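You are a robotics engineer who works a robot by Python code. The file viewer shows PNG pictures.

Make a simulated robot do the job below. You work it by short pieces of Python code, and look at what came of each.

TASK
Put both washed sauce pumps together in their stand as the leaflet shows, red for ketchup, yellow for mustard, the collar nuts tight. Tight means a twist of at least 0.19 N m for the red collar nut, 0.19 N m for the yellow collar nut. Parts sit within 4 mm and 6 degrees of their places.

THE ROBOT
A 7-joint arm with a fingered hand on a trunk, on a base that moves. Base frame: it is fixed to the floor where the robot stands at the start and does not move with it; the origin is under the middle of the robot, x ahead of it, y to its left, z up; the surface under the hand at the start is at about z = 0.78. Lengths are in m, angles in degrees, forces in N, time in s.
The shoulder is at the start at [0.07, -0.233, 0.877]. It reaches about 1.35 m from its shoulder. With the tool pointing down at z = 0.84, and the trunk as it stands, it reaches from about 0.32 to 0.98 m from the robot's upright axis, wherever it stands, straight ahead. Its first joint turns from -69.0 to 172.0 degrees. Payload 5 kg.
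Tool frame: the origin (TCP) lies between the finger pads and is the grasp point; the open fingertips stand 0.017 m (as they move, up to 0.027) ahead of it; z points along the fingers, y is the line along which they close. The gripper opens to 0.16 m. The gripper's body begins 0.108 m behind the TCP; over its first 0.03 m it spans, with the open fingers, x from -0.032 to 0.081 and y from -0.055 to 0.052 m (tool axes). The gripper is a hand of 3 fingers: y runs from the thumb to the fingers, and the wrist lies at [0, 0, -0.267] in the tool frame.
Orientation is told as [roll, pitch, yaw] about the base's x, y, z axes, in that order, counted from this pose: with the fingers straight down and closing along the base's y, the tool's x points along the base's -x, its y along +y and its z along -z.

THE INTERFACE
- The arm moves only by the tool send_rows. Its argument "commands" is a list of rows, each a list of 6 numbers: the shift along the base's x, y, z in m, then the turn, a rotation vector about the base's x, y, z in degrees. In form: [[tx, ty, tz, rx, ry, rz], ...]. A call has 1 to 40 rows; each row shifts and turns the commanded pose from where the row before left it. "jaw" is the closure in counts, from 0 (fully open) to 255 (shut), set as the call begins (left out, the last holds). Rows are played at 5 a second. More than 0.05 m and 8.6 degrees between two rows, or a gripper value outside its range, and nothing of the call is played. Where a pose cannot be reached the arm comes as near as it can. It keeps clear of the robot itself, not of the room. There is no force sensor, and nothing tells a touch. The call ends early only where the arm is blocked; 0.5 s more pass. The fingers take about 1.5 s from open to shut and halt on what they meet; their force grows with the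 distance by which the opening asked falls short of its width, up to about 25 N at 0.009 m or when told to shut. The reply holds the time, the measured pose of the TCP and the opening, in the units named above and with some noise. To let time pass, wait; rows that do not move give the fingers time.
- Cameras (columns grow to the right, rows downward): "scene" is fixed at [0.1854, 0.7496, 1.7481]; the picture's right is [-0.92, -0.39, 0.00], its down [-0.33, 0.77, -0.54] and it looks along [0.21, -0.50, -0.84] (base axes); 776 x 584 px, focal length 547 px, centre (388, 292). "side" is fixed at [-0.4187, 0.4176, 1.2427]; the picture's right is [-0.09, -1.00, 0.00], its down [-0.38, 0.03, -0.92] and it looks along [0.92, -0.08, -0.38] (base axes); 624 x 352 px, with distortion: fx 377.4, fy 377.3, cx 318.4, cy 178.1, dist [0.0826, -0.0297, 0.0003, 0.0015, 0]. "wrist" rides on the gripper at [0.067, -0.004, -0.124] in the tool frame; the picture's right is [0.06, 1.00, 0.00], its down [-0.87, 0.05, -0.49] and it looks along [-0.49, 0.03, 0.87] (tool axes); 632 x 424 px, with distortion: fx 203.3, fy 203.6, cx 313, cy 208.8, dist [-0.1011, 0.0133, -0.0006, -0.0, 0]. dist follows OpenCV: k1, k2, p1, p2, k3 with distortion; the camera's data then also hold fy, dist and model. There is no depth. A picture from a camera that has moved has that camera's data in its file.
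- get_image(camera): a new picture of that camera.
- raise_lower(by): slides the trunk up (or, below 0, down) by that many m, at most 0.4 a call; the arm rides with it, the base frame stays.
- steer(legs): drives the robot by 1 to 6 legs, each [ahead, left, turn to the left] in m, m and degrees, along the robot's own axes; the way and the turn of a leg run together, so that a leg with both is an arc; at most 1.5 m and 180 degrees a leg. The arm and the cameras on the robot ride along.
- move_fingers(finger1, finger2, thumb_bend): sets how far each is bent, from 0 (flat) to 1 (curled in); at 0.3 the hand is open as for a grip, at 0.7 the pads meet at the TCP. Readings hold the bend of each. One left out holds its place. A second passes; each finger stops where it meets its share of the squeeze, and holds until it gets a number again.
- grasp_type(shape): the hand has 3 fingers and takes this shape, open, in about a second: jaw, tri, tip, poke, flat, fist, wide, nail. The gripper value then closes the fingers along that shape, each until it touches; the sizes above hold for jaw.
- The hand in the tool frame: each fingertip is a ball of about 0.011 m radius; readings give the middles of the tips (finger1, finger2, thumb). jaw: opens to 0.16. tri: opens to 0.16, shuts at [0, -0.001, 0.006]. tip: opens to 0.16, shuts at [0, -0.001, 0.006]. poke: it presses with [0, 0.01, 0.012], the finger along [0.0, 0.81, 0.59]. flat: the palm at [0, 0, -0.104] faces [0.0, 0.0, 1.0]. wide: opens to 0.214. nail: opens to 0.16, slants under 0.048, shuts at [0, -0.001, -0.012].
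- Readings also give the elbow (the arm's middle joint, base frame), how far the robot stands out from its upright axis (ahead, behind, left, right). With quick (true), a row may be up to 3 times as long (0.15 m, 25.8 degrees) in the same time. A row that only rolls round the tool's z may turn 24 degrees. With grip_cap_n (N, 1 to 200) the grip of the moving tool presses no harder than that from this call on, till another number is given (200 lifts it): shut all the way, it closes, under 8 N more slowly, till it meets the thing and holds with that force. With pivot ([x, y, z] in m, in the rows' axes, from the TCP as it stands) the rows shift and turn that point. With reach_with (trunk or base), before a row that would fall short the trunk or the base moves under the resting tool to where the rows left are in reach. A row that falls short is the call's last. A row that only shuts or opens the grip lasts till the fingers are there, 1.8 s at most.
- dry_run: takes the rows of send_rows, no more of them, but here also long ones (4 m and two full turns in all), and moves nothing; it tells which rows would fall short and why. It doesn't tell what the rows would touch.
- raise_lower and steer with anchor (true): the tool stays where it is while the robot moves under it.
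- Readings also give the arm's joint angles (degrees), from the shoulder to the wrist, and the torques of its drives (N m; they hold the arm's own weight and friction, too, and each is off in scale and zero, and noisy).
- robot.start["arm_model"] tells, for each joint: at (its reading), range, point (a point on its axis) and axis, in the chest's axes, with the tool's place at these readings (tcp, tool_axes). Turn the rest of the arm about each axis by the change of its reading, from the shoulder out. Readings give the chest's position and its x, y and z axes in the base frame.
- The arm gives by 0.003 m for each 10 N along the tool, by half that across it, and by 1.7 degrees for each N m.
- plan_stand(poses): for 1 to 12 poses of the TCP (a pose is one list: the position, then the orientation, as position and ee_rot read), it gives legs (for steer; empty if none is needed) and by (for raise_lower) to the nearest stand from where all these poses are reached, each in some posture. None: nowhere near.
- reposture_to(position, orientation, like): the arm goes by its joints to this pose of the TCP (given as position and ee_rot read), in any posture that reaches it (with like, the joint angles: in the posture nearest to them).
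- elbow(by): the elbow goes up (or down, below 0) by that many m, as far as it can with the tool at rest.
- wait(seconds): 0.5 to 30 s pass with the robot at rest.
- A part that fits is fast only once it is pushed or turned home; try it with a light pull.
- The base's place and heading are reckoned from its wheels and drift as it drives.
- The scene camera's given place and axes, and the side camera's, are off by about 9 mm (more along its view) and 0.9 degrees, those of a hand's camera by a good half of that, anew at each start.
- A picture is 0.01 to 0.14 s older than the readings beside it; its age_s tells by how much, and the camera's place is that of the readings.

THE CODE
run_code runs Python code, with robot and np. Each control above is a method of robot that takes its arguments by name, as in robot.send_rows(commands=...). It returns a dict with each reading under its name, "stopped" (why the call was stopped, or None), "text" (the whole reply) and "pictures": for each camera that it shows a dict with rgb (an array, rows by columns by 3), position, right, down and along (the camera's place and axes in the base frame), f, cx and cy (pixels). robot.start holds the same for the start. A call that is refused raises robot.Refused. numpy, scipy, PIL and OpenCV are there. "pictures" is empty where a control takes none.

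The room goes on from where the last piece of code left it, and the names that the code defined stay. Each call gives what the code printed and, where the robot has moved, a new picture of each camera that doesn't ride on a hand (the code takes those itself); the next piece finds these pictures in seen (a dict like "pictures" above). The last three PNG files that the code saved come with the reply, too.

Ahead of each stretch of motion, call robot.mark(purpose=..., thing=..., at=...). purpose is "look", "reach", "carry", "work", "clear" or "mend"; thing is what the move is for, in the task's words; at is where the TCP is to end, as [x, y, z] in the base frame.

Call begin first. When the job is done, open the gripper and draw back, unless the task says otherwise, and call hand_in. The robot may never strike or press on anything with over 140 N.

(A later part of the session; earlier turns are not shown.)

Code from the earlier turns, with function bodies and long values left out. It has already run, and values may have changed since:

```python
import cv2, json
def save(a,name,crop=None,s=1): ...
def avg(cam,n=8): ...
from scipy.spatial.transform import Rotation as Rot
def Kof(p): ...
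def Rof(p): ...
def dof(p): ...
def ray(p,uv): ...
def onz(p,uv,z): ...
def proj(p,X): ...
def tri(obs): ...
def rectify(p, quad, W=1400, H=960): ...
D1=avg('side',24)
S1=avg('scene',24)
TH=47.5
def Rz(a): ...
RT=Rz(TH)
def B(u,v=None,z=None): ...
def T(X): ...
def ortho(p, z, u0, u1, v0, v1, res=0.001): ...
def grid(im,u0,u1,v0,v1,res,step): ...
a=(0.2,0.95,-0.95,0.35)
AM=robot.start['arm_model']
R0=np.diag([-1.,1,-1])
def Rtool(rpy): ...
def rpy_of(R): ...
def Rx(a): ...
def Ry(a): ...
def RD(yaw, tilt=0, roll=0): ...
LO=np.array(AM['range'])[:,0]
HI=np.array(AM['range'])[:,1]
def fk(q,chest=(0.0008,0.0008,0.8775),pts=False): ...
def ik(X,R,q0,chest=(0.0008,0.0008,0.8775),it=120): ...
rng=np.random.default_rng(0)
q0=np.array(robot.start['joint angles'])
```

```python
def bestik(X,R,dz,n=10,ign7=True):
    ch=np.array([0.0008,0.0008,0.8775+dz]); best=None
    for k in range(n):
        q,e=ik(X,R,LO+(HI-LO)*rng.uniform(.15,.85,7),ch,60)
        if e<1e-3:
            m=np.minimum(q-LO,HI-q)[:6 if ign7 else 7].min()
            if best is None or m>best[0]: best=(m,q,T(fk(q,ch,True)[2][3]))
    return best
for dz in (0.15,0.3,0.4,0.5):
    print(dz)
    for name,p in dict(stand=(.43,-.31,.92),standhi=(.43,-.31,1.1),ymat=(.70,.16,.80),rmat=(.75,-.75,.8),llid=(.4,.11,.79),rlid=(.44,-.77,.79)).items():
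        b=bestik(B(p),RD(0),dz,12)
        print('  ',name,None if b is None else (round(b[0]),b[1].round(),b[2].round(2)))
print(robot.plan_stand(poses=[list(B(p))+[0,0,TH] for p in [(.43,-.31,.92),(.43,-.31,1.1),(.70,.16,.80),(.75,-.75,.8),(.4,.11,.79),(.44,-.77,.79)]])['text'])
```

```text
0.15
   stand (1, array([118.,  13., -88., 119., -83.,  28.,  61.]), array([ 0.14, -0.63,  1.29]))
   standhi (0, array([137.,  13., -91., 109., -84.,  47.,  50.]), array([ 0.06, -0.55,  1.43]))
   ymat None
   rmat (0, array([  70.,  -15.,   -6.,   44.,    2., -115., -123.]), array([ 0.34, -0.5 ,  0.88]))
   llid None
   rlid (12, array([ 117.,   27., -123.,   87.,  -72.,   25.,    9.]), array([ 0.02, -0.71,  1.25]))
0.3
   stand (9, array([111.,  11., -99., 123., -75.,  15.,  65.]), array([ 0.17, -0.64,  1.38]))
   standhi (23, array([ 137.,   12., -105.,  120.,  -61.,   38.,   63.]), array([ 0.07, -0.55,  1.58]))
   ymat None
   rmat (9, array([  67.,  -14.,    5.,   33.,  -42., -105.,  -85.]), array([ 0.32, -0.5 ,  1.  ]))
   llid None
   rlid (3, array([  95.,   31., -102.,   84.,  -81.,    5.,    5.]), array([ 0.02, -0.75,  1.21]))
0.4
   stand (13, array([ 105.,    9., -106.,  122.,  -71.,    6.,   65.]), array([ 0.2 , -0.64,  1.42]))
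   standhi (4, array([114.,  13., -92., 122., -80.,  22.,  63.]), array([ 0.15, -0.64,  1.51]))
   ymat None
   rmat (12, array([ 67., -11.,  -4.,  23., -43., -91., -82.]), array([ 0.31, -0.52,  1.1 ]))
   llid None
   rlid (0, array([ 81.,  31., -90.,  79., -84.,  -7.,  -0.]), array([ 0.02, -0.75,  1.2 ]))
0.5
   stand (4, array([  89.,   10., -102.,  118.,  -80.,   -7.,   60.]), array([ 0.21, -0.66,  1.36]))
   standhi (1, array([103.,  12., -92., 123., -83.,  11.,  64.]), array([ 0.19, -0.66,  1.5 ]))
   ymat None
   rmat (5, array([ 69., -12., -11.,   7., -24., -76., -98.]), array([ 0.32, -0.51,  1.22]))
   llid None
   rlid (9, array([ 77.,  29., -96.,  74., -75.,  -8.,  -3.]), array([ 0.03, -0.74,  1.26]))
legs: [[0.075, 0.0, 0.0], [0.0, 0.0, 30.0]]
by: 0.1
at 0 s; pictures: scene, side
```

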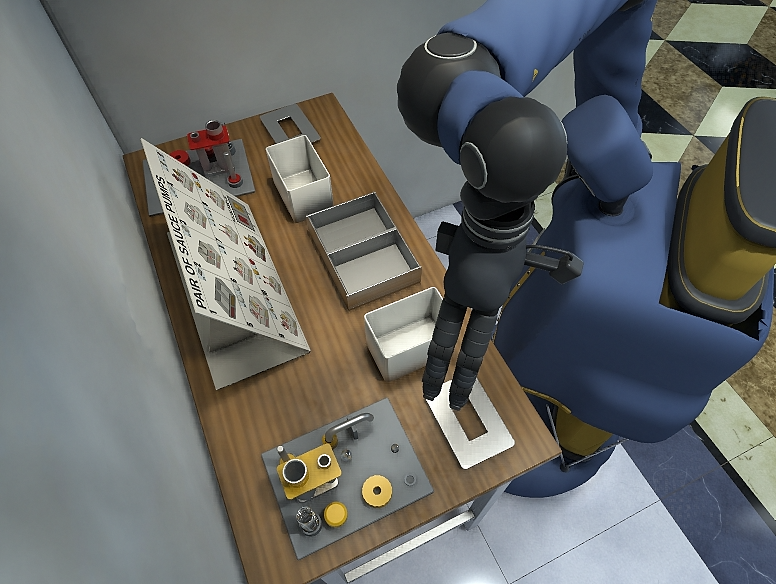

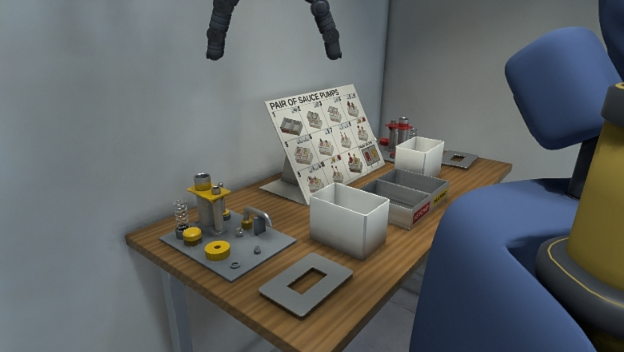

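```python
AX=np.array(AM['axis']); AX=AX/np.linalg.norm(AX,axis=1)[:,None]; PT=np.array(AM['point']); AT=np.array(AM['at'])
KK=[np.array([[0,-a[2],a[1]],[a[2],0,-a[0]],[-a[1],a[0],0]]) for a in AX]; KK2=[k@k for k in KK]
TCP0=np.array(AM['tcp']); TA=np.array(AM['tool_axes']).T
def fkb(Q):
    n=len(Q); R=np.tile(np.eye(3),(n,1,1)); t=np.zeros((n,3)); P=np.zeros((n,7,3)); A=np.zeros((n,7,3))
    d=np.radians(Q-AT)
    for i in range(7):
        P[:,i]=R@PT[i]+t; A[:,i]=R@AX[i]
        Ri=np.eye(3)+np.sin(d[:,i])[:,None,None]*KK[i]+(1-np.cos(d[:,i]))[:,None,None]*KK2[i]
        t=np.einsum('nij,nj->ni',R,PT[i]-Ri@PT[i])+t; R=R@Ri
    return R@TCP0+t,R@TA,P,A
def ikb(X,R,Q,it=60,free7=True,null=True):
    Q=Q.copy(); lo=LO.copy(); hi=HI.copy()
    if free7: lo[6]=-1e4; hi[6]=1e4
    for k in range(it):
        x,r,P,A=fkb(Q)
        e=np.c_[X-x,0.3*Rot.from_matrix(R@r.transpose(0,2,1)).as_rotvec()]
        J=np.concatenate([np.cross(A,x[:,None]-P),0.3*A],2).transpose(0,2,1)
        Ji=J.transpose(0,2,1)@np.linalg.inv(J@J.transpose(0,2,1)+1e-5*np.eye(6))
        dq=np.degrees(np.einsum('nij,nj->ni',Ji,e))
        if null and k<it-6:
            g=np.exp(np.clip(-(Q-lo)/10,-50,3))-np.exp(np.clip(-(hi-Q)/10,-50,3)); g=g/(np.abs(g).max(1,keepdims=True)+1e-9)*(8 if k<it*.6 else 2)
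            dq+=g-np.einsum('nij,nj->ni',Ji@J,g)
        dq*=np.minimum(1,20/np.abs(dq).max(1))[:,None]
        Q=np.clip(Q+dq,lo-10,hi+10)
    x,r,P,A=fkb(Q)
    err=np.linalg.norm(X-x,axis=1)+0.3*Rot.from_matrix(R@r.transpose(0,2,1)).magnitude()
    m=np.minimum(Q-lo,hi-Q).min(1); m[err>2e-3]=-99
    return Q,m,P
places=dict(stand=(.43,-.25,.92),standhi=(.43,-.31,1.12),ymat=(.72,.17,.80),ymathi=(.70,.1,1.05),rmat=(.78,-.75,.8),rmathi=(.7,-.7,1.05),llid=(.4,.11,.79),rlid=(.44,-.77,.79))
import time
def evalstand(h,dz,du=0,dv=0,n=6,show=False):
    Rb=Rz(h); ch=B(du,dv,0.8775+dz)
    X=np.repeat((B(np.array(list(places.values())))-ch)@Rb,n,0)
    R=np.tile(Rb.T@RD(0),(len(X),1,1))
    Q=np.array([120,10,-100,100,-40,30,0.])+rng.normal(0,15,(len(X),7))
    Q,m,P=ikb(X,R,Q)
    m=m.reshape(-1,n); i=m.argmax(1)+np.arange(len(m))*n
    if show:
        for k,j in zip(places,i): print(k,Q[j].round(),T(P[j,3]@Rb.T+ch).round(2))
    return m.max(1)
t=time.time()
print(list(places))
for h in (0,15,30,47.5):
    for dz in (0,.1,.2,.3,.4): print(h,dz,evalstand(h,dz).round())
print(time.time()-t)
```

```text
['stand', 'standhi', 'ymat', 'ymathi', 'rmat', 'rmathi', 'llid', 'rlid']
0 0 [ 21.   5. -99. -99. -99. -99.   5.  14.]
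0 0.1 [ 24.  14. -99. -99. -99. -99.  -1.  16.]
0 0.2 [ 20.  21. -99. -99. -99.  -7.  -8.  18.]
0 0.3 [ 19.  25. -99. -99. -99.   8. -99.  20.]
0 0.4 [ 20.  21. -99. -99. -99.  14. -99.  22.]
15 0 [ 19.   1.  -9.  -3. -99. -99.  12.   7.]
15 0.1 [ 17.  10. -10.  -2.  -2. -99.   7.  10.]
15 0.2 [ 13.  18. -99.  -1.   9.   5.   2.  13.]
15 0.3 [ 11.  18. -99.  -1.  14.  11.  -0.  16.]
15 0.4 [ 12.  14. -99.  -2.  14.  15.  -1.  19.]
30 0 [ 15.  -4.   5.   7.   0. -99.  20.  -5.]
30 0.1 [ 9.  4.  5. 11.  7. -5. 17. -1.]
30 0.2 [ 5. 12.  5. 12. 11.  3. 13.  3.]
30 0.3 [ 3. 10.  5. 13. 15.  7. 10.  8.]
30 0.4 [ 5.  6.  4. 12. 18. 11.  9. 15.]
47.5 0 [  4. -99.  23.  15.  -5. -99.  13. -99.]
47.5 0.1 [  1.  -8.  23.  22.   0. -99.   9.   2.]
47.5 0.2 [-4. -1. 23. 24.  5. -8.  9. -8.]
47.5 0.3 [-6.  2. 23. 25. 11. -4. 11.  1.]
47.5 0.4 [-5. -3. 23. 26. 16.  0. 15. 13.]
2.0888583660125732
at 0 s; pictures: none, as the robot has not moved
```

```python
res=[]
t=time.time()
for h in (15,25,35,47.5):
    for dz in (.15,.25,.35,.45):
        for du in (-.12,-.06,0):
            for dv in (-.05,0,.05,.1,.15):
                m=evalstand(h,dz,du,dv,n=3); res.append((m.min(),h,dz,du,dv,m))
res.sort(key=lambda r:-r[0])
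for r in res[:25]: print(r[1:5],r[5].round())
print(time.time()-t)
print(evalstand(30,.35,show=True))
save(S1['rgb'],'s.png',(440,0,776,584),2)
```

```text
(35, 0.45, -0.06, 0.05) [11. 11. 11. 19. 11. 10. 19. 18.]
(47.5, 0.45, -0.12, -0.05) [12. 10. 14. 22. 19.  8. 22. 16.]
(35, 0.35, -0.06, 0) [ 9. 12.  7. 15. 15.  7. 15. 11.]
(47.5, 0.45, -0.12, 0) [12. 11. 19. 23. 19.  7. 24. 16.]
(35, 0.45, -0.06, 0) [11.  9.  7. 15. 19. 11. 15. 18.]
(35, 0.35, -0.06, 0.05) [ 9. 14. 12. 19. 14.  6. 19. 11.]
(35, 0.45, 0, 0.1) [ 5.  5. 18. 26. 18.  9. 16. 17.]
(47.5, 0.45, -0.06, 0.05) [ 5.  5. 23. 24. 18.  5. 20. 16.]
(25, 0.35, 0, 0.1) [ 8. 13.  8. 16.  4.  7. 15. 14.]
(25, 0.25, 0, 0.05) [ 7. 15.  4. 12. 11.  5. 12.  9.]
(25, 0.35, 0, 0.05) [ 7. 11.  4. 12. 15.  9. 10. 14.]
(25, 0.45, 0, 0.05) [ 9.  8.  3. 11. 19. 13. 10. 19.]
(47.5, 0.35, -0.12, -0.05) [10. 13. 14. 21. 14.  3. 22.  6.]
(35, 0.45, 0, 0.05) [ 4.  3. 14. 21. 19.  9. 17. 17.]
(47.5, 0.45, -0.06, 0) [ 5.  3. 21. 24. 19.  5. 23. 16.]
(35, 0.35, 0, 0.15) [ 5.  5. 23. 26.  6.  3.  7.  9.]
(47.5, 0.45, -0.12, 0.05) [13.  8. 22. 23.  3.  6. 24. 17.]
(35, 0.25, -0.06, -0.05) [ 9. 16.  3.  9. 12.  5. 12.  5.]
(35, 0.35, 0, 0.1) [ 3.  9. 18. 26. 14.  4. 10.  8.]
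(35, 0.25, -0.06, 0) [ 9. 13.  7. 14. 11.  3. 16.  5.]
(35, 0.35, -0.06, -0.05) [ 9. 12.  2. 10. 16.  9. 10. 11.]
(47.5, 0.45, -0.06, -0.05) [ 5.  2. 16. 24. 19.  6. 20. 16.]
(47.5, 0.35, -0.12, 0) [10.  9. 19. 22. 13.  2. 24.  5.]
(25, 0.25, 0, 0.1) [ 8. 12.  8. 16.  2.  2. 12.  9.]
(47.5, 0.35, -0.06, -0.05) [ 2.  6. 17. 24. 14.  2. 20.  3.]
18.550768613815308
stand [ 122.   30. -120.  140.  -61.    8.   87.] [ 0.33 -0.62  1.48]
standhi [ 145.   39. -119.  136.  -66.   34.   76.] [ 0.16 -0.64  1.59]
ymat [ 101.  -19. -113.   78.  -66.   15.   80.] [ 0.55 -0.2   1.31]
ymathi [ 127.  -10. -113.   90.  -59.   36.   86.] [ 0.46 -0.25  1.55]
rmat [  99.   33. -127.   54.  -68.   24.    6.] [ 0.37 -0.66  1.28]
rmathi [ 125.   38. -135.   77.  -75.   31.   15.] [ 0.27 -0.67  1.47]
llid [ 104.  -14. -110.  124.  -63.   -1.  117.] [ 0.55 -0.24  1.34]
rlid [ 109.   71. -125.  102.  -72.    3.   11.] [ 0.03 -0.8   1.28]
[ 3.5872  7.6013  4.3393 12.5182 16.2391  8.9289  9.2405 11.6189]
at 0 s; pictures: s.png
```

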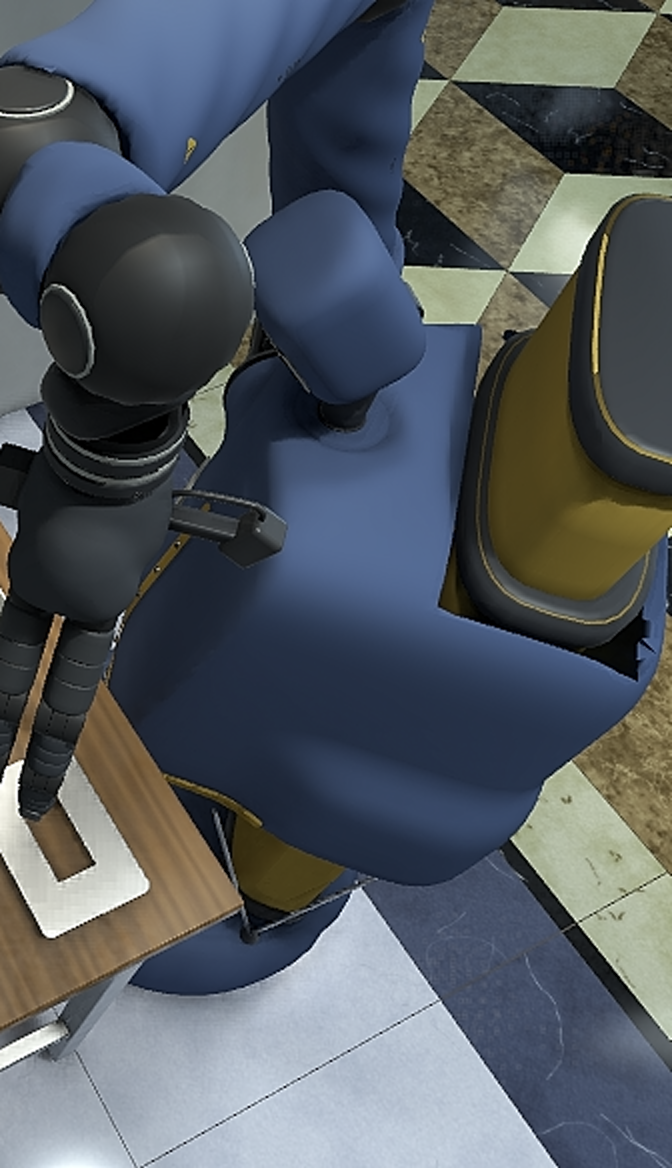

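```python
res=[]
for h in (35,40,47.5):
    for dz in (.4,.5,.6):
        for du in (-.16,-.12,-.09,-.06):
            for dv in (-.05,-.02,.02,.05,.08):
                m=evalstand(h,dz,du,dv,n=3); res.append((m.min(),h,dz,du,dv,m))
res.sort(key=lambda r:-r[0])
for r in res[:14]: print(r[1:5],r[5].round())
print()
for r in [r for r in res if r[2]==.4][:6]: print(r[1:5],r[5].round())
r=res[0]; print(evalstand(*r[1:5],show=True))
# walls
for uv in ([[150,150],[230,60],[123,125],[100,85],[575,95],[575,60],[440,210],[415,220]]): print(uv,T(onz(S1,uv,0.0)),T(onz(S1,uv,0.78)))
```

```text
(40, 0.5, -0.09, 0.02) [14. 11. 12. 21. 11. 11. 22. 22.]
(47.5, 0.6, -0.12, -0.05) [20. 11. 11. 22. 18. 15. 22. 30.]
(47.5, 0.5, -0.16, -0.05) [19. 15. 10. 20. 10. 10. 23. 21.]
(47.5, 0.5, -0.12, -0.02) [14. 10. 16. 23. 21. 10. 23. 21.]
(47.5, 0.5, -0.12, -0.05) [14. 10. 13. 22. 21. 10. 22. 21.]
(47.5, 0.5, -0.12, 0.02) [14. 11. 20. 23. 10.  9. 23. 22.]
(35, 0.4, -0.06, 0.02) [10. 11.  9. 16. 16.  9. 16. 15.]
(40, 0.5, -0.09, -0.02) [14. 10.  9. 17. 21. 12. 18. 21.]
(35, 0.5, -0.06, 0.02) [13.  9.  8. 16. 17. 13. 17. 22.]
(47.5, 0.6, -0.09, 0.02) [17.  8. 20. 23. 11. 14. 23. 31.]
(40, 0.6, -0.06, 0.02) [17.  8. 13. 22. 11. 15. 21. 29.]
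(47.5, 0.5, -0.09, 0.05) [11.  8. 23. 23. 16.  8. 23. 22.]
(35, 0.4, -0.06, 0.05) [10. 12. 12. 19. 14.  8. 19. 15.]
(40, 0.4, -0.09, -0.02) [11. 11.  9. 17. 17.  8. 18. 13.]

(35, 0.4, -0.06, 0.02) [10. 11.  9. 16. 16.  9. 16. 15.]
(35, 0.4, -0.06, 0.05) [10. 12. 12. 19. 14.  8. 19. 15.]
(40, 0.4, -0.09, -0.02) [11. 11.  9. 17. 17.  8. 18. 13.]
(40, 0.4, -0.12, -0.02) [14. 15.  8. 15. 16.  8. 18. 14.]
(35, 0.4, -0.09, 0.02) [13. 15.  7. 15.  8.  9. 17. 15.]
(40, 0.4, -0.06, -0.05) [ 7.  7.  8. 16. 18.  8. 14. 13.]
stand [ 104.   41. -124.  130.  -64.   -7.   76.] [ 0.33 -0.62  1.47]
standhi [ 130.   48. -127.  133.  -68.   15.   72.] [ 0.21 -0.65  1.62]
ymat [  87.  -11. -118.   63.  -64.    9.   69.] [ 0.51 -0.16  1.33]
ymathi [ 112.   -2. -121.   85.  -61.   25.   80.] [ 0.47 -0.24  1.57]
rmat [  82.   28. -136.   21.  -59.   42.    1.] [ 0.41 -0.52  1.28]
rmathi [ 112.   47. -131.   67.  -73.   23.   11.] [ 0.28 -0.66  1.5 ]
llid [  89.   -1. -120.  112.  -62.  -12.  103.] [ 0.51 -0.25  1.35]
rlid [  85.   74. -113.   87.  -62.   -0.    6.] [ 0.06 -0.77  1.35]
[14.3993 10.6944 12.4711 20.7486 10.9125 11.2456 21.618  21.5466]
[150, 150] [ 0.8805 -1.8098  0.    ] [ 0.7901 -0.8373  0.78  ]
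[230, 60] [ 0.3645 -2.3153  0.    ] [ 0.5044 -1.1172  0.78  ]
[123, 125] [ 0.9631 -2.0335  0.    ] [ 0.8359 -0.9612  0.78  ]
[100, 85] [ 1.0162 -2.3855  0.    ] [ 0.8652 -1.1561  0.78  ]
[575, 95] [-1.1144 -1.3294  0.    ] [-0.3146 -0.5712  0.78  ]
[575, 60] [-1.2801 -1.5662  0.    ] [-0.4064 -0.7024  0.78  ]
[440, 210] [-0.1589 -0.9394 -0.    ] [ 0.2145 -0.3553  0.78  ]
[415, 220] [-0.0391 -0.9338  0.    ] [ 0.2808 -0.3522  0.78  ]
at 0 s; pictures: none, as the robot has not moved
```

```python
th=np.radians(37); V=np.array([[np.sin(th),-(1-np.cos(th))],[1-np.cos(th),np.sin(th)]])/th
leg=np.linalg.solve(V,B(-.07,.035,0)[:2]); print(leg)
P1=B(.50,-.30,1.13); R1=RD(0,12)
robot.mark(purpose='look',thing='leaflet',at=P1.round(3).tolist())
r=robot.steer(legs=[[float(leg[0]),float(leg[1]),37.0]]); print(r['text'])
r=robot.raise_lower(by=0.4); print(r['text'])
def chestpose(r): return np.array(r['chest position']),np.array(r['chest axes']).T
def solve(X,R,r,q=None,n=8,free7=False):
    c,Rc=chestpose(r)
    Q=(np.array([110,30,-120,110,-60,10,60.]) if q is None else np.array(q))+rng.normal(0,10,(n,7))
    Q,m,P=ikb(np.tile((X-c)@Rc,(n,1)),np.tile(Rc.T@R,(n,1,1)),Q,free7=free7)
    i=m.argmax(); return Q[i],m[i],T(P[i,3]@Rc.T+c)
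print(solve(P1,R1,r))
```

```text
[-0.0796 -0.0034]
t: 2.4
position: [-0.1681, 0.4428, 1.2031]
ee_rot: [0.1, 0.0, 36.4]
grip_width: 0.1603
shape: jaw
bend: [0.3, 0.3, 0.3]
fingertips: [[0.0143, 0.09, 0.0056], [-0.0153, 0.09, 0.0066], [0.0002, -0.092, 0.0047]]
joint angles: [169.4, -16.6, -103.1, 67.9, 61.2, 97.6, -131.7]
joint torques: [8.6, 48.86, 4.17, -21.82, 0.09, 0.22, 0.25]
elbow: [0.0908, 0.0467, 1.3939]
trunk travel left (down, up): [-0.267, 0.673]
robot x, y, heading: [-0.0769, -0.0286, 36.2]
stands out: [0.346, 0.28, 0.536, 0.319]
chest position: [-0.0743, -0.0285, 0.8765]
chest axes: [[0.8039, 0.5948, -0.0015], [-0.5948, 0.8039, -0.0003], [0.001, 0.0012, 1.0]]
t: 7.9
position: [-0.1668, 0.4439, 1.603]
ee_rot: [0.1, 0.0, 36.4]
grip_width: 0.1603
shape: jaw
bend: [0.3, 0.3, 0.3]
fingertips: [[0.0143, 0.09, 0.0056], [-0.0153, 0.09, 0.0066], [0.0002, -0.092, 0.0047]]
joint angles: [169.4, -16.6, -103.0, 67.9, 61.2, 97.5, -131.7]
joint torques: [9.02, 49.11, 4.24, -22.39, -0.07, 0.41, 0.26]
elbow: [0.0896, 0.0449, 1.7954]
trunk travel left (down, up): [-0.667, 0.273]
robot x, y, heading: [-0.0768, -0.0285, 36.2]
stands out: [0.346, 0.28, 0.536, 0.319]
chest position: [-0.0746, -0.0267, 1.2763]
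chest axes: [[0.8041, 0.5945, -0.0017], [-0.5945, 0.8041, -0.0003], [0.0012, 0.0013, 1.0]]
(array([ 139.0149,   45.141 , -124.0158,  130.3073,  -66.7137,   15.8613,   70.143 ]), np.float64(13.692708669486223), array([ 0.1656, -0.6299,  1.5787]))
at 8 s; pictures: scene, side
```

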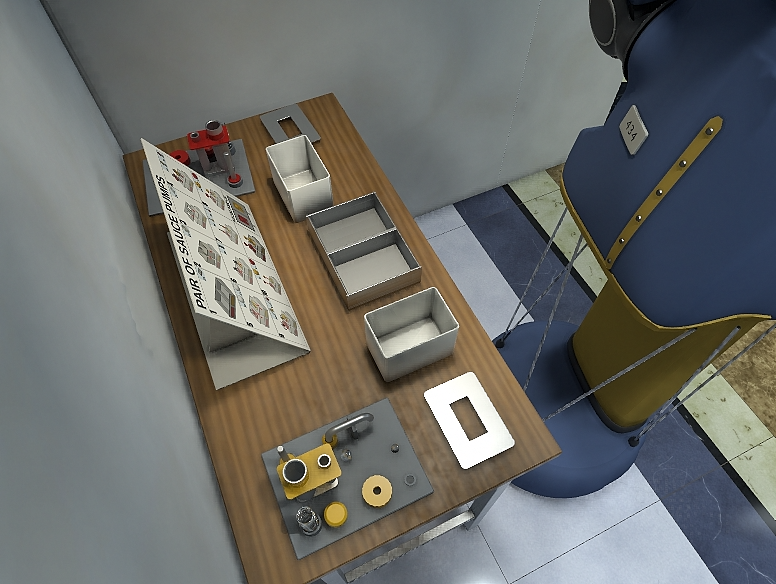

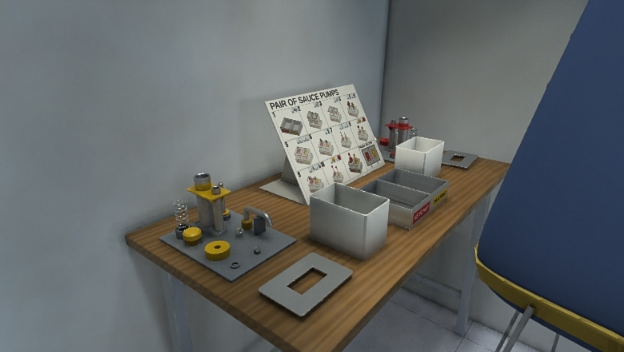

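```python
S2=avg('scene',16); D2=avg('side',16)
WV={}
def snap(name,n=6):
    ps=[robot.get_image(camera='wrist')['pictures']['wrist'] for i in range(n)]
    p=dict(ps[-1]); p['rgb']=np.mean([q['rgb'].astype(np.float32) for q in ps],0)
    for k in ('position','right','down','along'): p[k]=np.mean([q[k] for q in ps],0)
    p['possd']=np.std([q['position'] for q in ps],0)
    WV[name]=p; return p
p=snap('a0'); print(p['possd'])
q,m,e=solve(P1,R1,r)
try:
    r=robot.reposture_to(position=P1.tolist(),orientation=rpy_of(R1).tolist(),like=q.tolist()); print(r['text'])
except robot.Refused as ex: print('refused',ex)
p=snap('a1'); print(p['possd'],P1,rpy_of(R1))
save(p['rgb'],'w.png',s=2)
```

```text
[0. 0. 0.]
t: 14.6
position: [0.5578, 0.1662, 1.1299]
ee_rot: [0.0, -12.0, 47.3]
grip_width: 0.1604
shape: jaw
bend: [0.3, 0.3, 0.3]
fingertips: [[0.0143, 0.09, 0.0056], [-0.0153, 0.09, 0.0066], [0.0002, -0.092, 0.0047]]
joint angles: [136.9, 45.7, -120.4, 130.7, -69.3, 15.7, 71.0]
joint torques: [24.22, -20.27, 21.31, -10.65, 0.21, 0.16, 0.27]
elbow: [0.584, -0.3024, 1.5669]
trunk travel left (down, up): [-0.667, 0.273]
robot x, y, heading: [-0.0768, -0.0286, 36.2]
stands out: [0.66, 0.28, 0.28, 0.714]
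chest position: [-0.0685, -0.0293, 1.2772]
chest axes: [[0.8041, 0.5945, -0.0034], [-0.5944, 0.8041, 0.0042], [0.0053, -0.0013, 1.0]]
[0. 0. 0.] [0.559 0.166 1.13 ] [  0.  -12.   47.5]
at 15 s; pictures: scene, side, w.png
```

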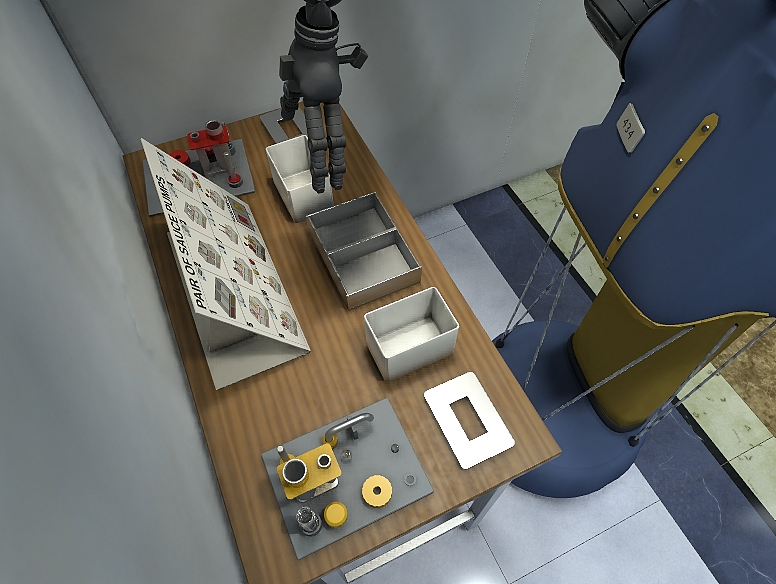

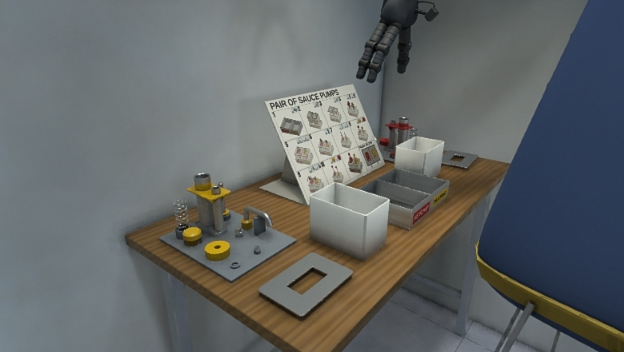

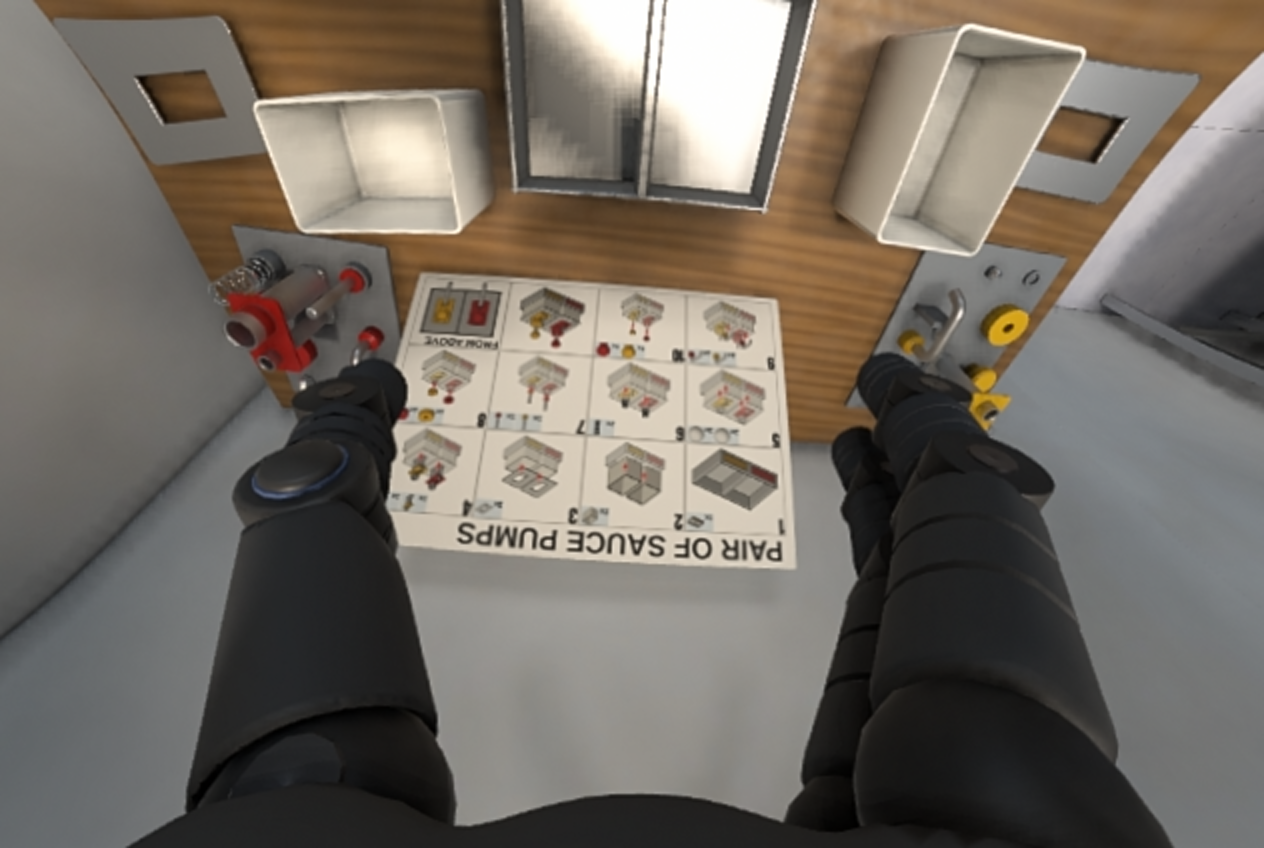

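```python
from scipy.spatial.transform import Slerp
CP=P1.copy(); CR=R1.copy(); LAST=r
def mkpath(wps,start=None,vmax=0.042,wmax=7.8,blend=0.05,vend=None,acc=0.014):
    # wps: list of (X,R) or (X,R,speed for the segment that ends there); returns list of poses, one a row
    X0,Rr0=(CP,CR) if start is None else start
    pts=[np.array(X0,float)]; Rs=[Rr0]; sp=[None]
    for w in wps:
        pts.append(np.array(w[0],float)); Rs.append(w[1] if w[1] is not None else Rs[-1]); sp.append(w[2] if len(w)>2 else vmax)
    n=len(pts); sl=Slerp(np.arange(n),Rot.from_matrix(np.array(Rs)))
    L=[np.linalg.norm(pts[i+1]-pts[i]) for i in range(n-1)]
    def lin(t):
        i=min(int(t),n-2); return pts[i]+(t-i)*(pts[i+1]-pts[i])
    ts=np.linspace(0,n-1,400*(n-1)+1); XX=np.array([lin(t) for t in ts]); tR=ts.copy()
    bl=blend if np.ndim(blend) else [blend]*(n-2)
    for i in range(1,n-1):
        if L[i-1]<1e-6 or L[i]<1e-6 or bl[i-1]<=0: continue
        a=min(bl[i-1]/L[i-1],.49); b=min(bl[i-1]/L[i],.49)
        m=(ts>=i-a)&(ts<=i+b); s=((ts[m]-(i-a))/(a+b))[:,None]
        XX[m]=(1-s)**2*lin(i-a)+2*s*(1-s)*pts[i]+s*s*lin(i+b)
    RR=sl(ts); dx=np.linalg.norm(np.diff(XX,axis=0),axis=1); da=np.degrees((RR[1:]*RR[:-1].inv()).magnitude())
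    ds=np.maximum(dx,da*vmax/wmax)+1e-9
    seg=np.minimum(((ts[1:]+ts[:-1])/2).astype(int),n-2)
    v=np.array([min(vmax,sp[k+1]*d/max(x,1e-9)) for k,d,x in zip(seg,ds,dx)])
    v[0]=min(v[0],0.012); v[-1]=min(v[-1],vend or 0.01)
    for i in range(1,len(v)): v[i]=min(v[i],np.sqrt(v[i-1]**2+2*acc*ds[i]))
    for i in range(len(v)-2,-1,-1): v[i]=min(v[i],np.sqrt(v[i+1]**2+2*acc*ds[i]))
    tt=np.r_[0,np.cumsum(ds/v)]; N=max(1,int(np.ceil(tt[-1]-1e-6))); tk=np.linspace(0,tt[-1],N+1)[1:]
    u=np.interp(tk,tt,ts); Xk=np.stack([np.interp(tk,tt,XX[:,j]) for j in range(3)],1)
    return list(zip(Xk,sl(np.clip(u,0,n-1)).as_matrix()))
def torows(poses,start=None):
    X,R=(CP,CR) if start is None else start; rows=[]
    for x,r_ in poses:
        rows.append([float(a) for a in np.r_[x-X,np.degrees(Rot.from_matrix(r_@R.T).as_rotvec())]]); X,R=x,r_
    return rows
def meas(r): return np.array(r['position']),Rtool(r['ee_rot'])
def rep(r):
    X,R=meas(r)
    print('t',r['t'],'T',T(X),'err mm',(T(X-CP)*1000).round(1),'rot err',T(np.degrees(Rot.from_matrix(R@CR.T).as_rotvec())).round(1),'w',r['grip_width'],'bend',r['bend'],'stop',r['stopped'])
    print('   q',r['joint angles'],'tq',r['joint torques'])
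LOG=[]
def play(poses,**kw):
    global CP,CR,LAST
    for i in range(0,len(poses),40):
        ch=poses[i:i+40]
        r=robot.send_rows(commands=torows(ch),**kw); LAST=r; CP,CR=ch[-1][0].copy(),ch[-1][1].copy()
        LOG.append((CP.copy(),CR.copy(),{k:v for k,v in r.items() if k!='pictures'}))
        extra=[l for l in r['text'].split('\n') if l.split(':')[0] not in r]
        if extra: print('NOTE',extra)
        if r['stopped']: rep(r); raise RuntimeError('stopped: '+str(r['stopped']))
    rep(r); return r
def go(wps,jaw=None,cap=None,**kw):
    k={}
    if jaw is not None: k['jaw']=int(jaw)
    if cap is not None: k['grip_cap_n']=cap
    return play(mkpath(wps,**kw),**k)
def dry(wps,**kw):
    ps=mkpath(wps,**kw); n=len(ps)
    if n>40: ps=[ps[i] for i in np.linspace(0,n-1,40).round().astype(int)]
    t=robot.dry_run(commands=torows(ps))['text']; print(n,'rows:',t); return t
P2=B(.635,-.36,.95); R2=RD(0,38)
t=dry([(P2,R2)])
```

```text
8 rows: every row is in reach
fingertips at the last pose, as now bent (base frame): [[0.623, 0.28, 0.936], [0.639, 0.297, 0.955], [0.764, 0.165, 0.946]]
at 15 s; pictures: scene, side
```

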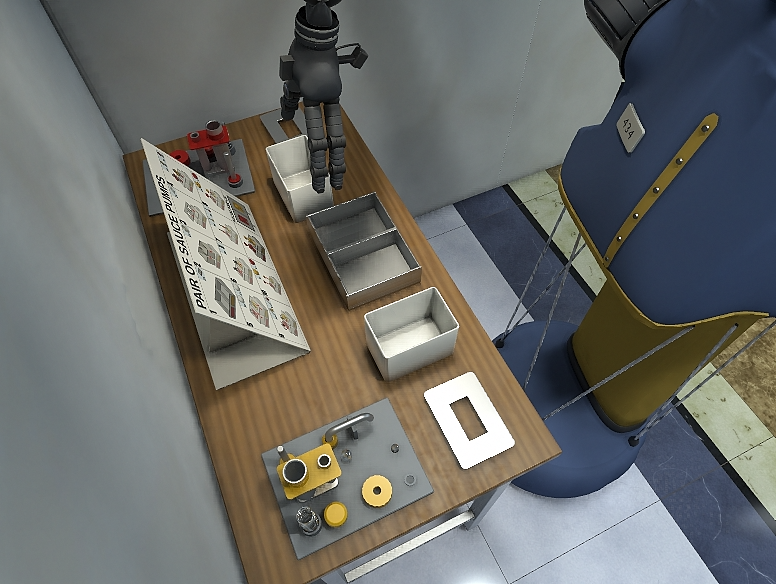

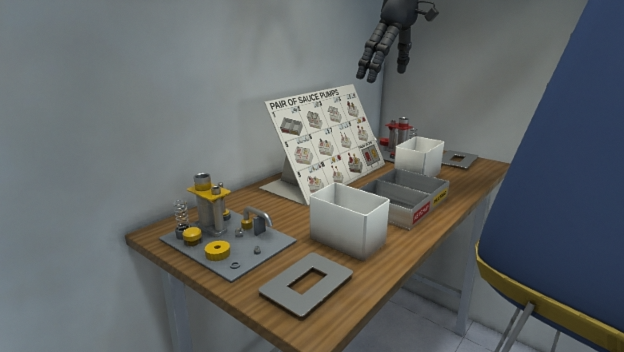

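```python
p=WV['a1']
f1=T(onz(p,[778/2,298/2],.781)); f2=T(onz(p,[421/2,273/2],.781)); print(f1,f2)
X,e=tri([(p,[796/2,568/2]),(S2,[120+303/4,80+932/4]),(D2,[120+580/4,70+125/4])]); print(T(X),e)
if min(f1[0],f2[0])>0.6 and T(X)[0]>0.75:
    robot.mark(purpose='look',thing='leaflet',at=P2.round(3).tolist())
    r=go([(P2,R2)])
    p=snap('a2',16); save(p['rgb'][::-1,::-1],'w.png',s=2.5)
```

```text
[ 0.6069 -0.115   0.781 ] [ 0.6006 -0.5405  0.781 ]
[ 0.7607 -0.1257  1.0471] [0.0044, 0.0057, 0.0047]
t 16.7 T [ 0.6346 -0.3597  0.9523] err mm [-0.4  0.3  2.3] rot err [ 0.2  0.2 -0.3] w 0.1604 bend [0.3, 0.3, 0.3] stop None
   q [113.5, 53.7, -124.5, 126.5, -48.2, -29.7, 52.9] tq [27.6, -13.32, 25.4, -1.48, 1.34, -0.3, 0.25]
at 17 s; pictures: scene, side, w.png
```

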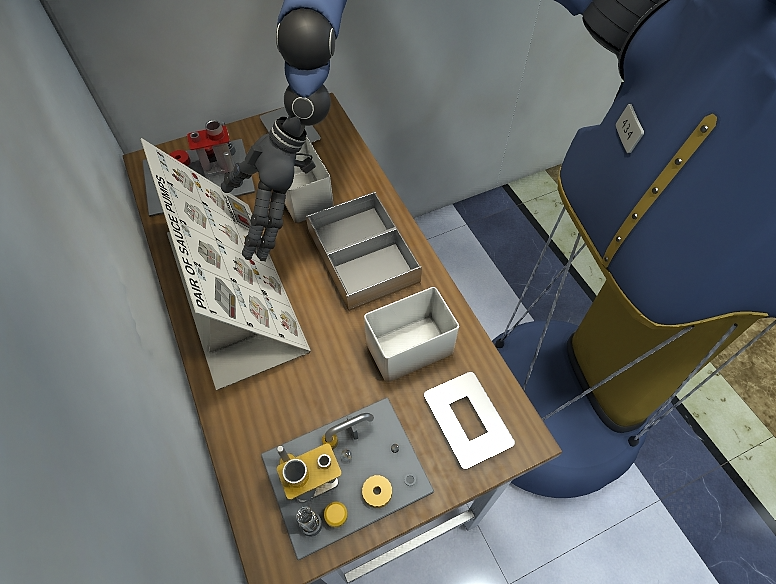

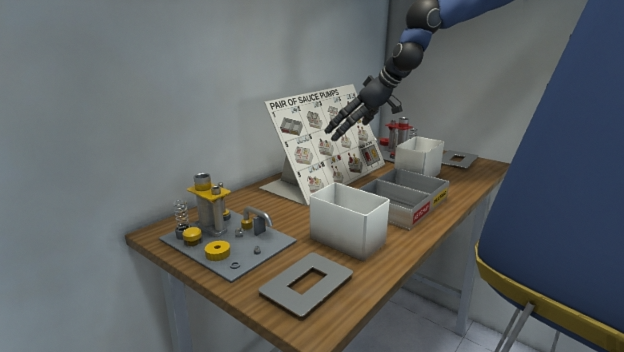

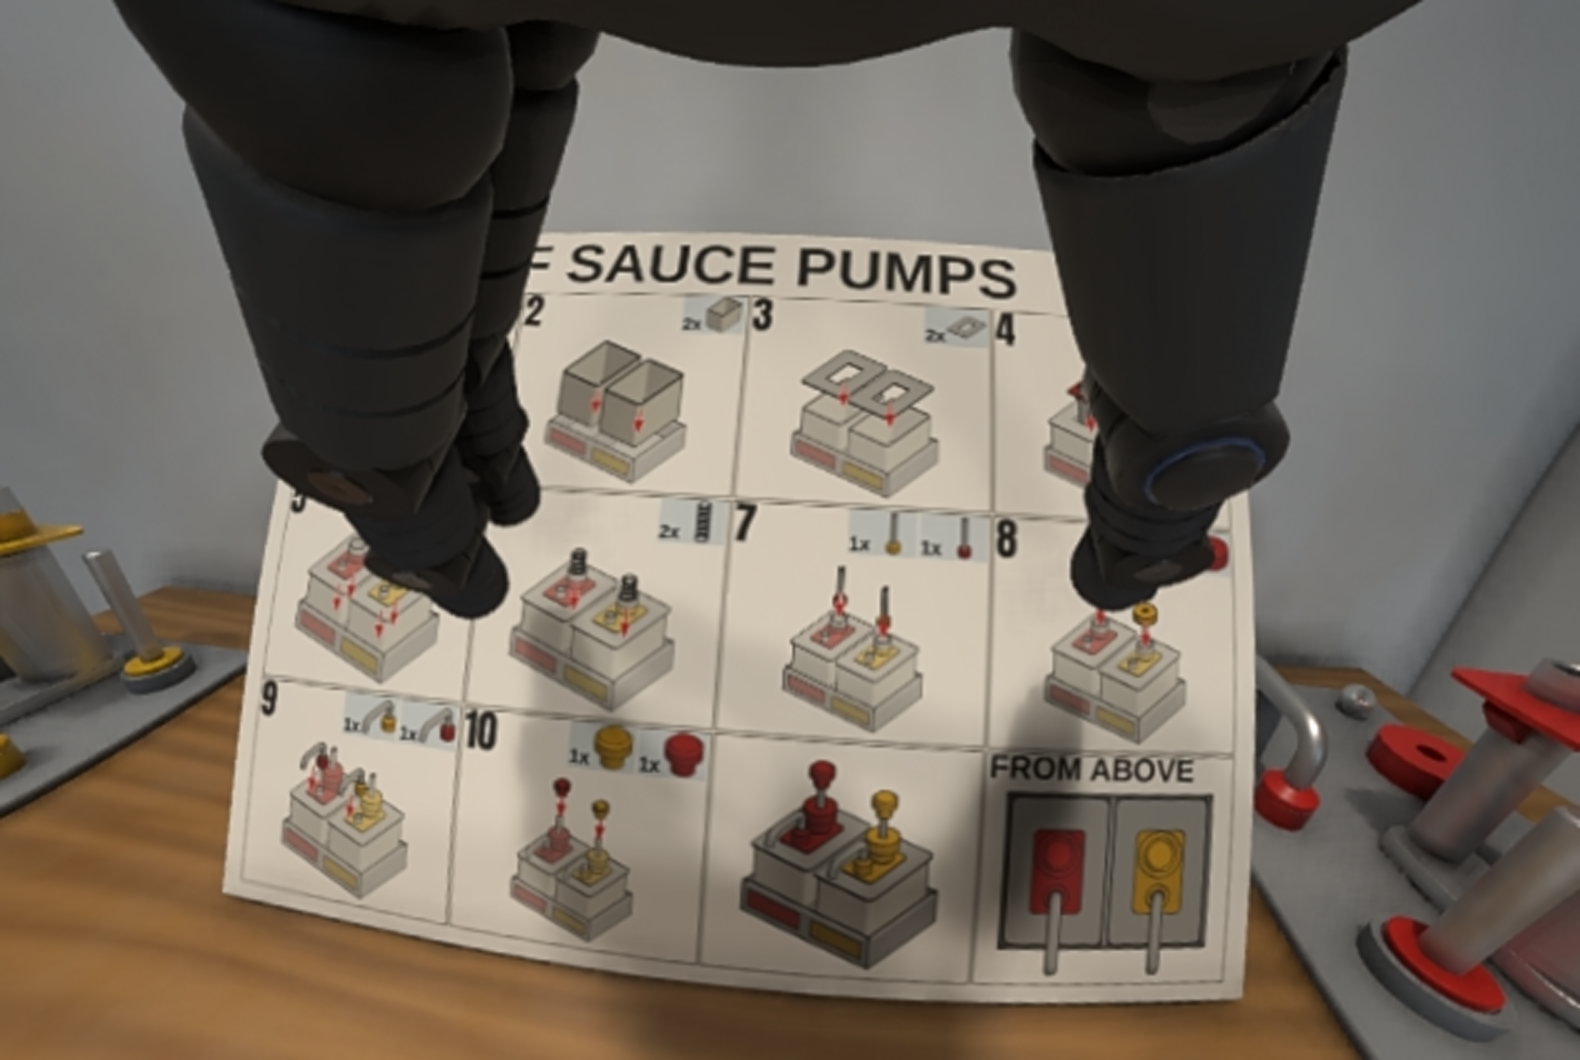

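```python
a=WV['a2']['rgb'][::-1,::-1]
save(a[200:380,95:300]*1.15,'w1.png',s=7)
save(a[200:400,280:505]*1.25,'w2.png',s=6.5)
b=WV['a1']['rgb'][::-1,::-1]
save(b[150:290,230:440]*1.1,'w3.png',s=7)
```

```text
at 17 s; pictures: w1.png, w2.png, w3.png
```

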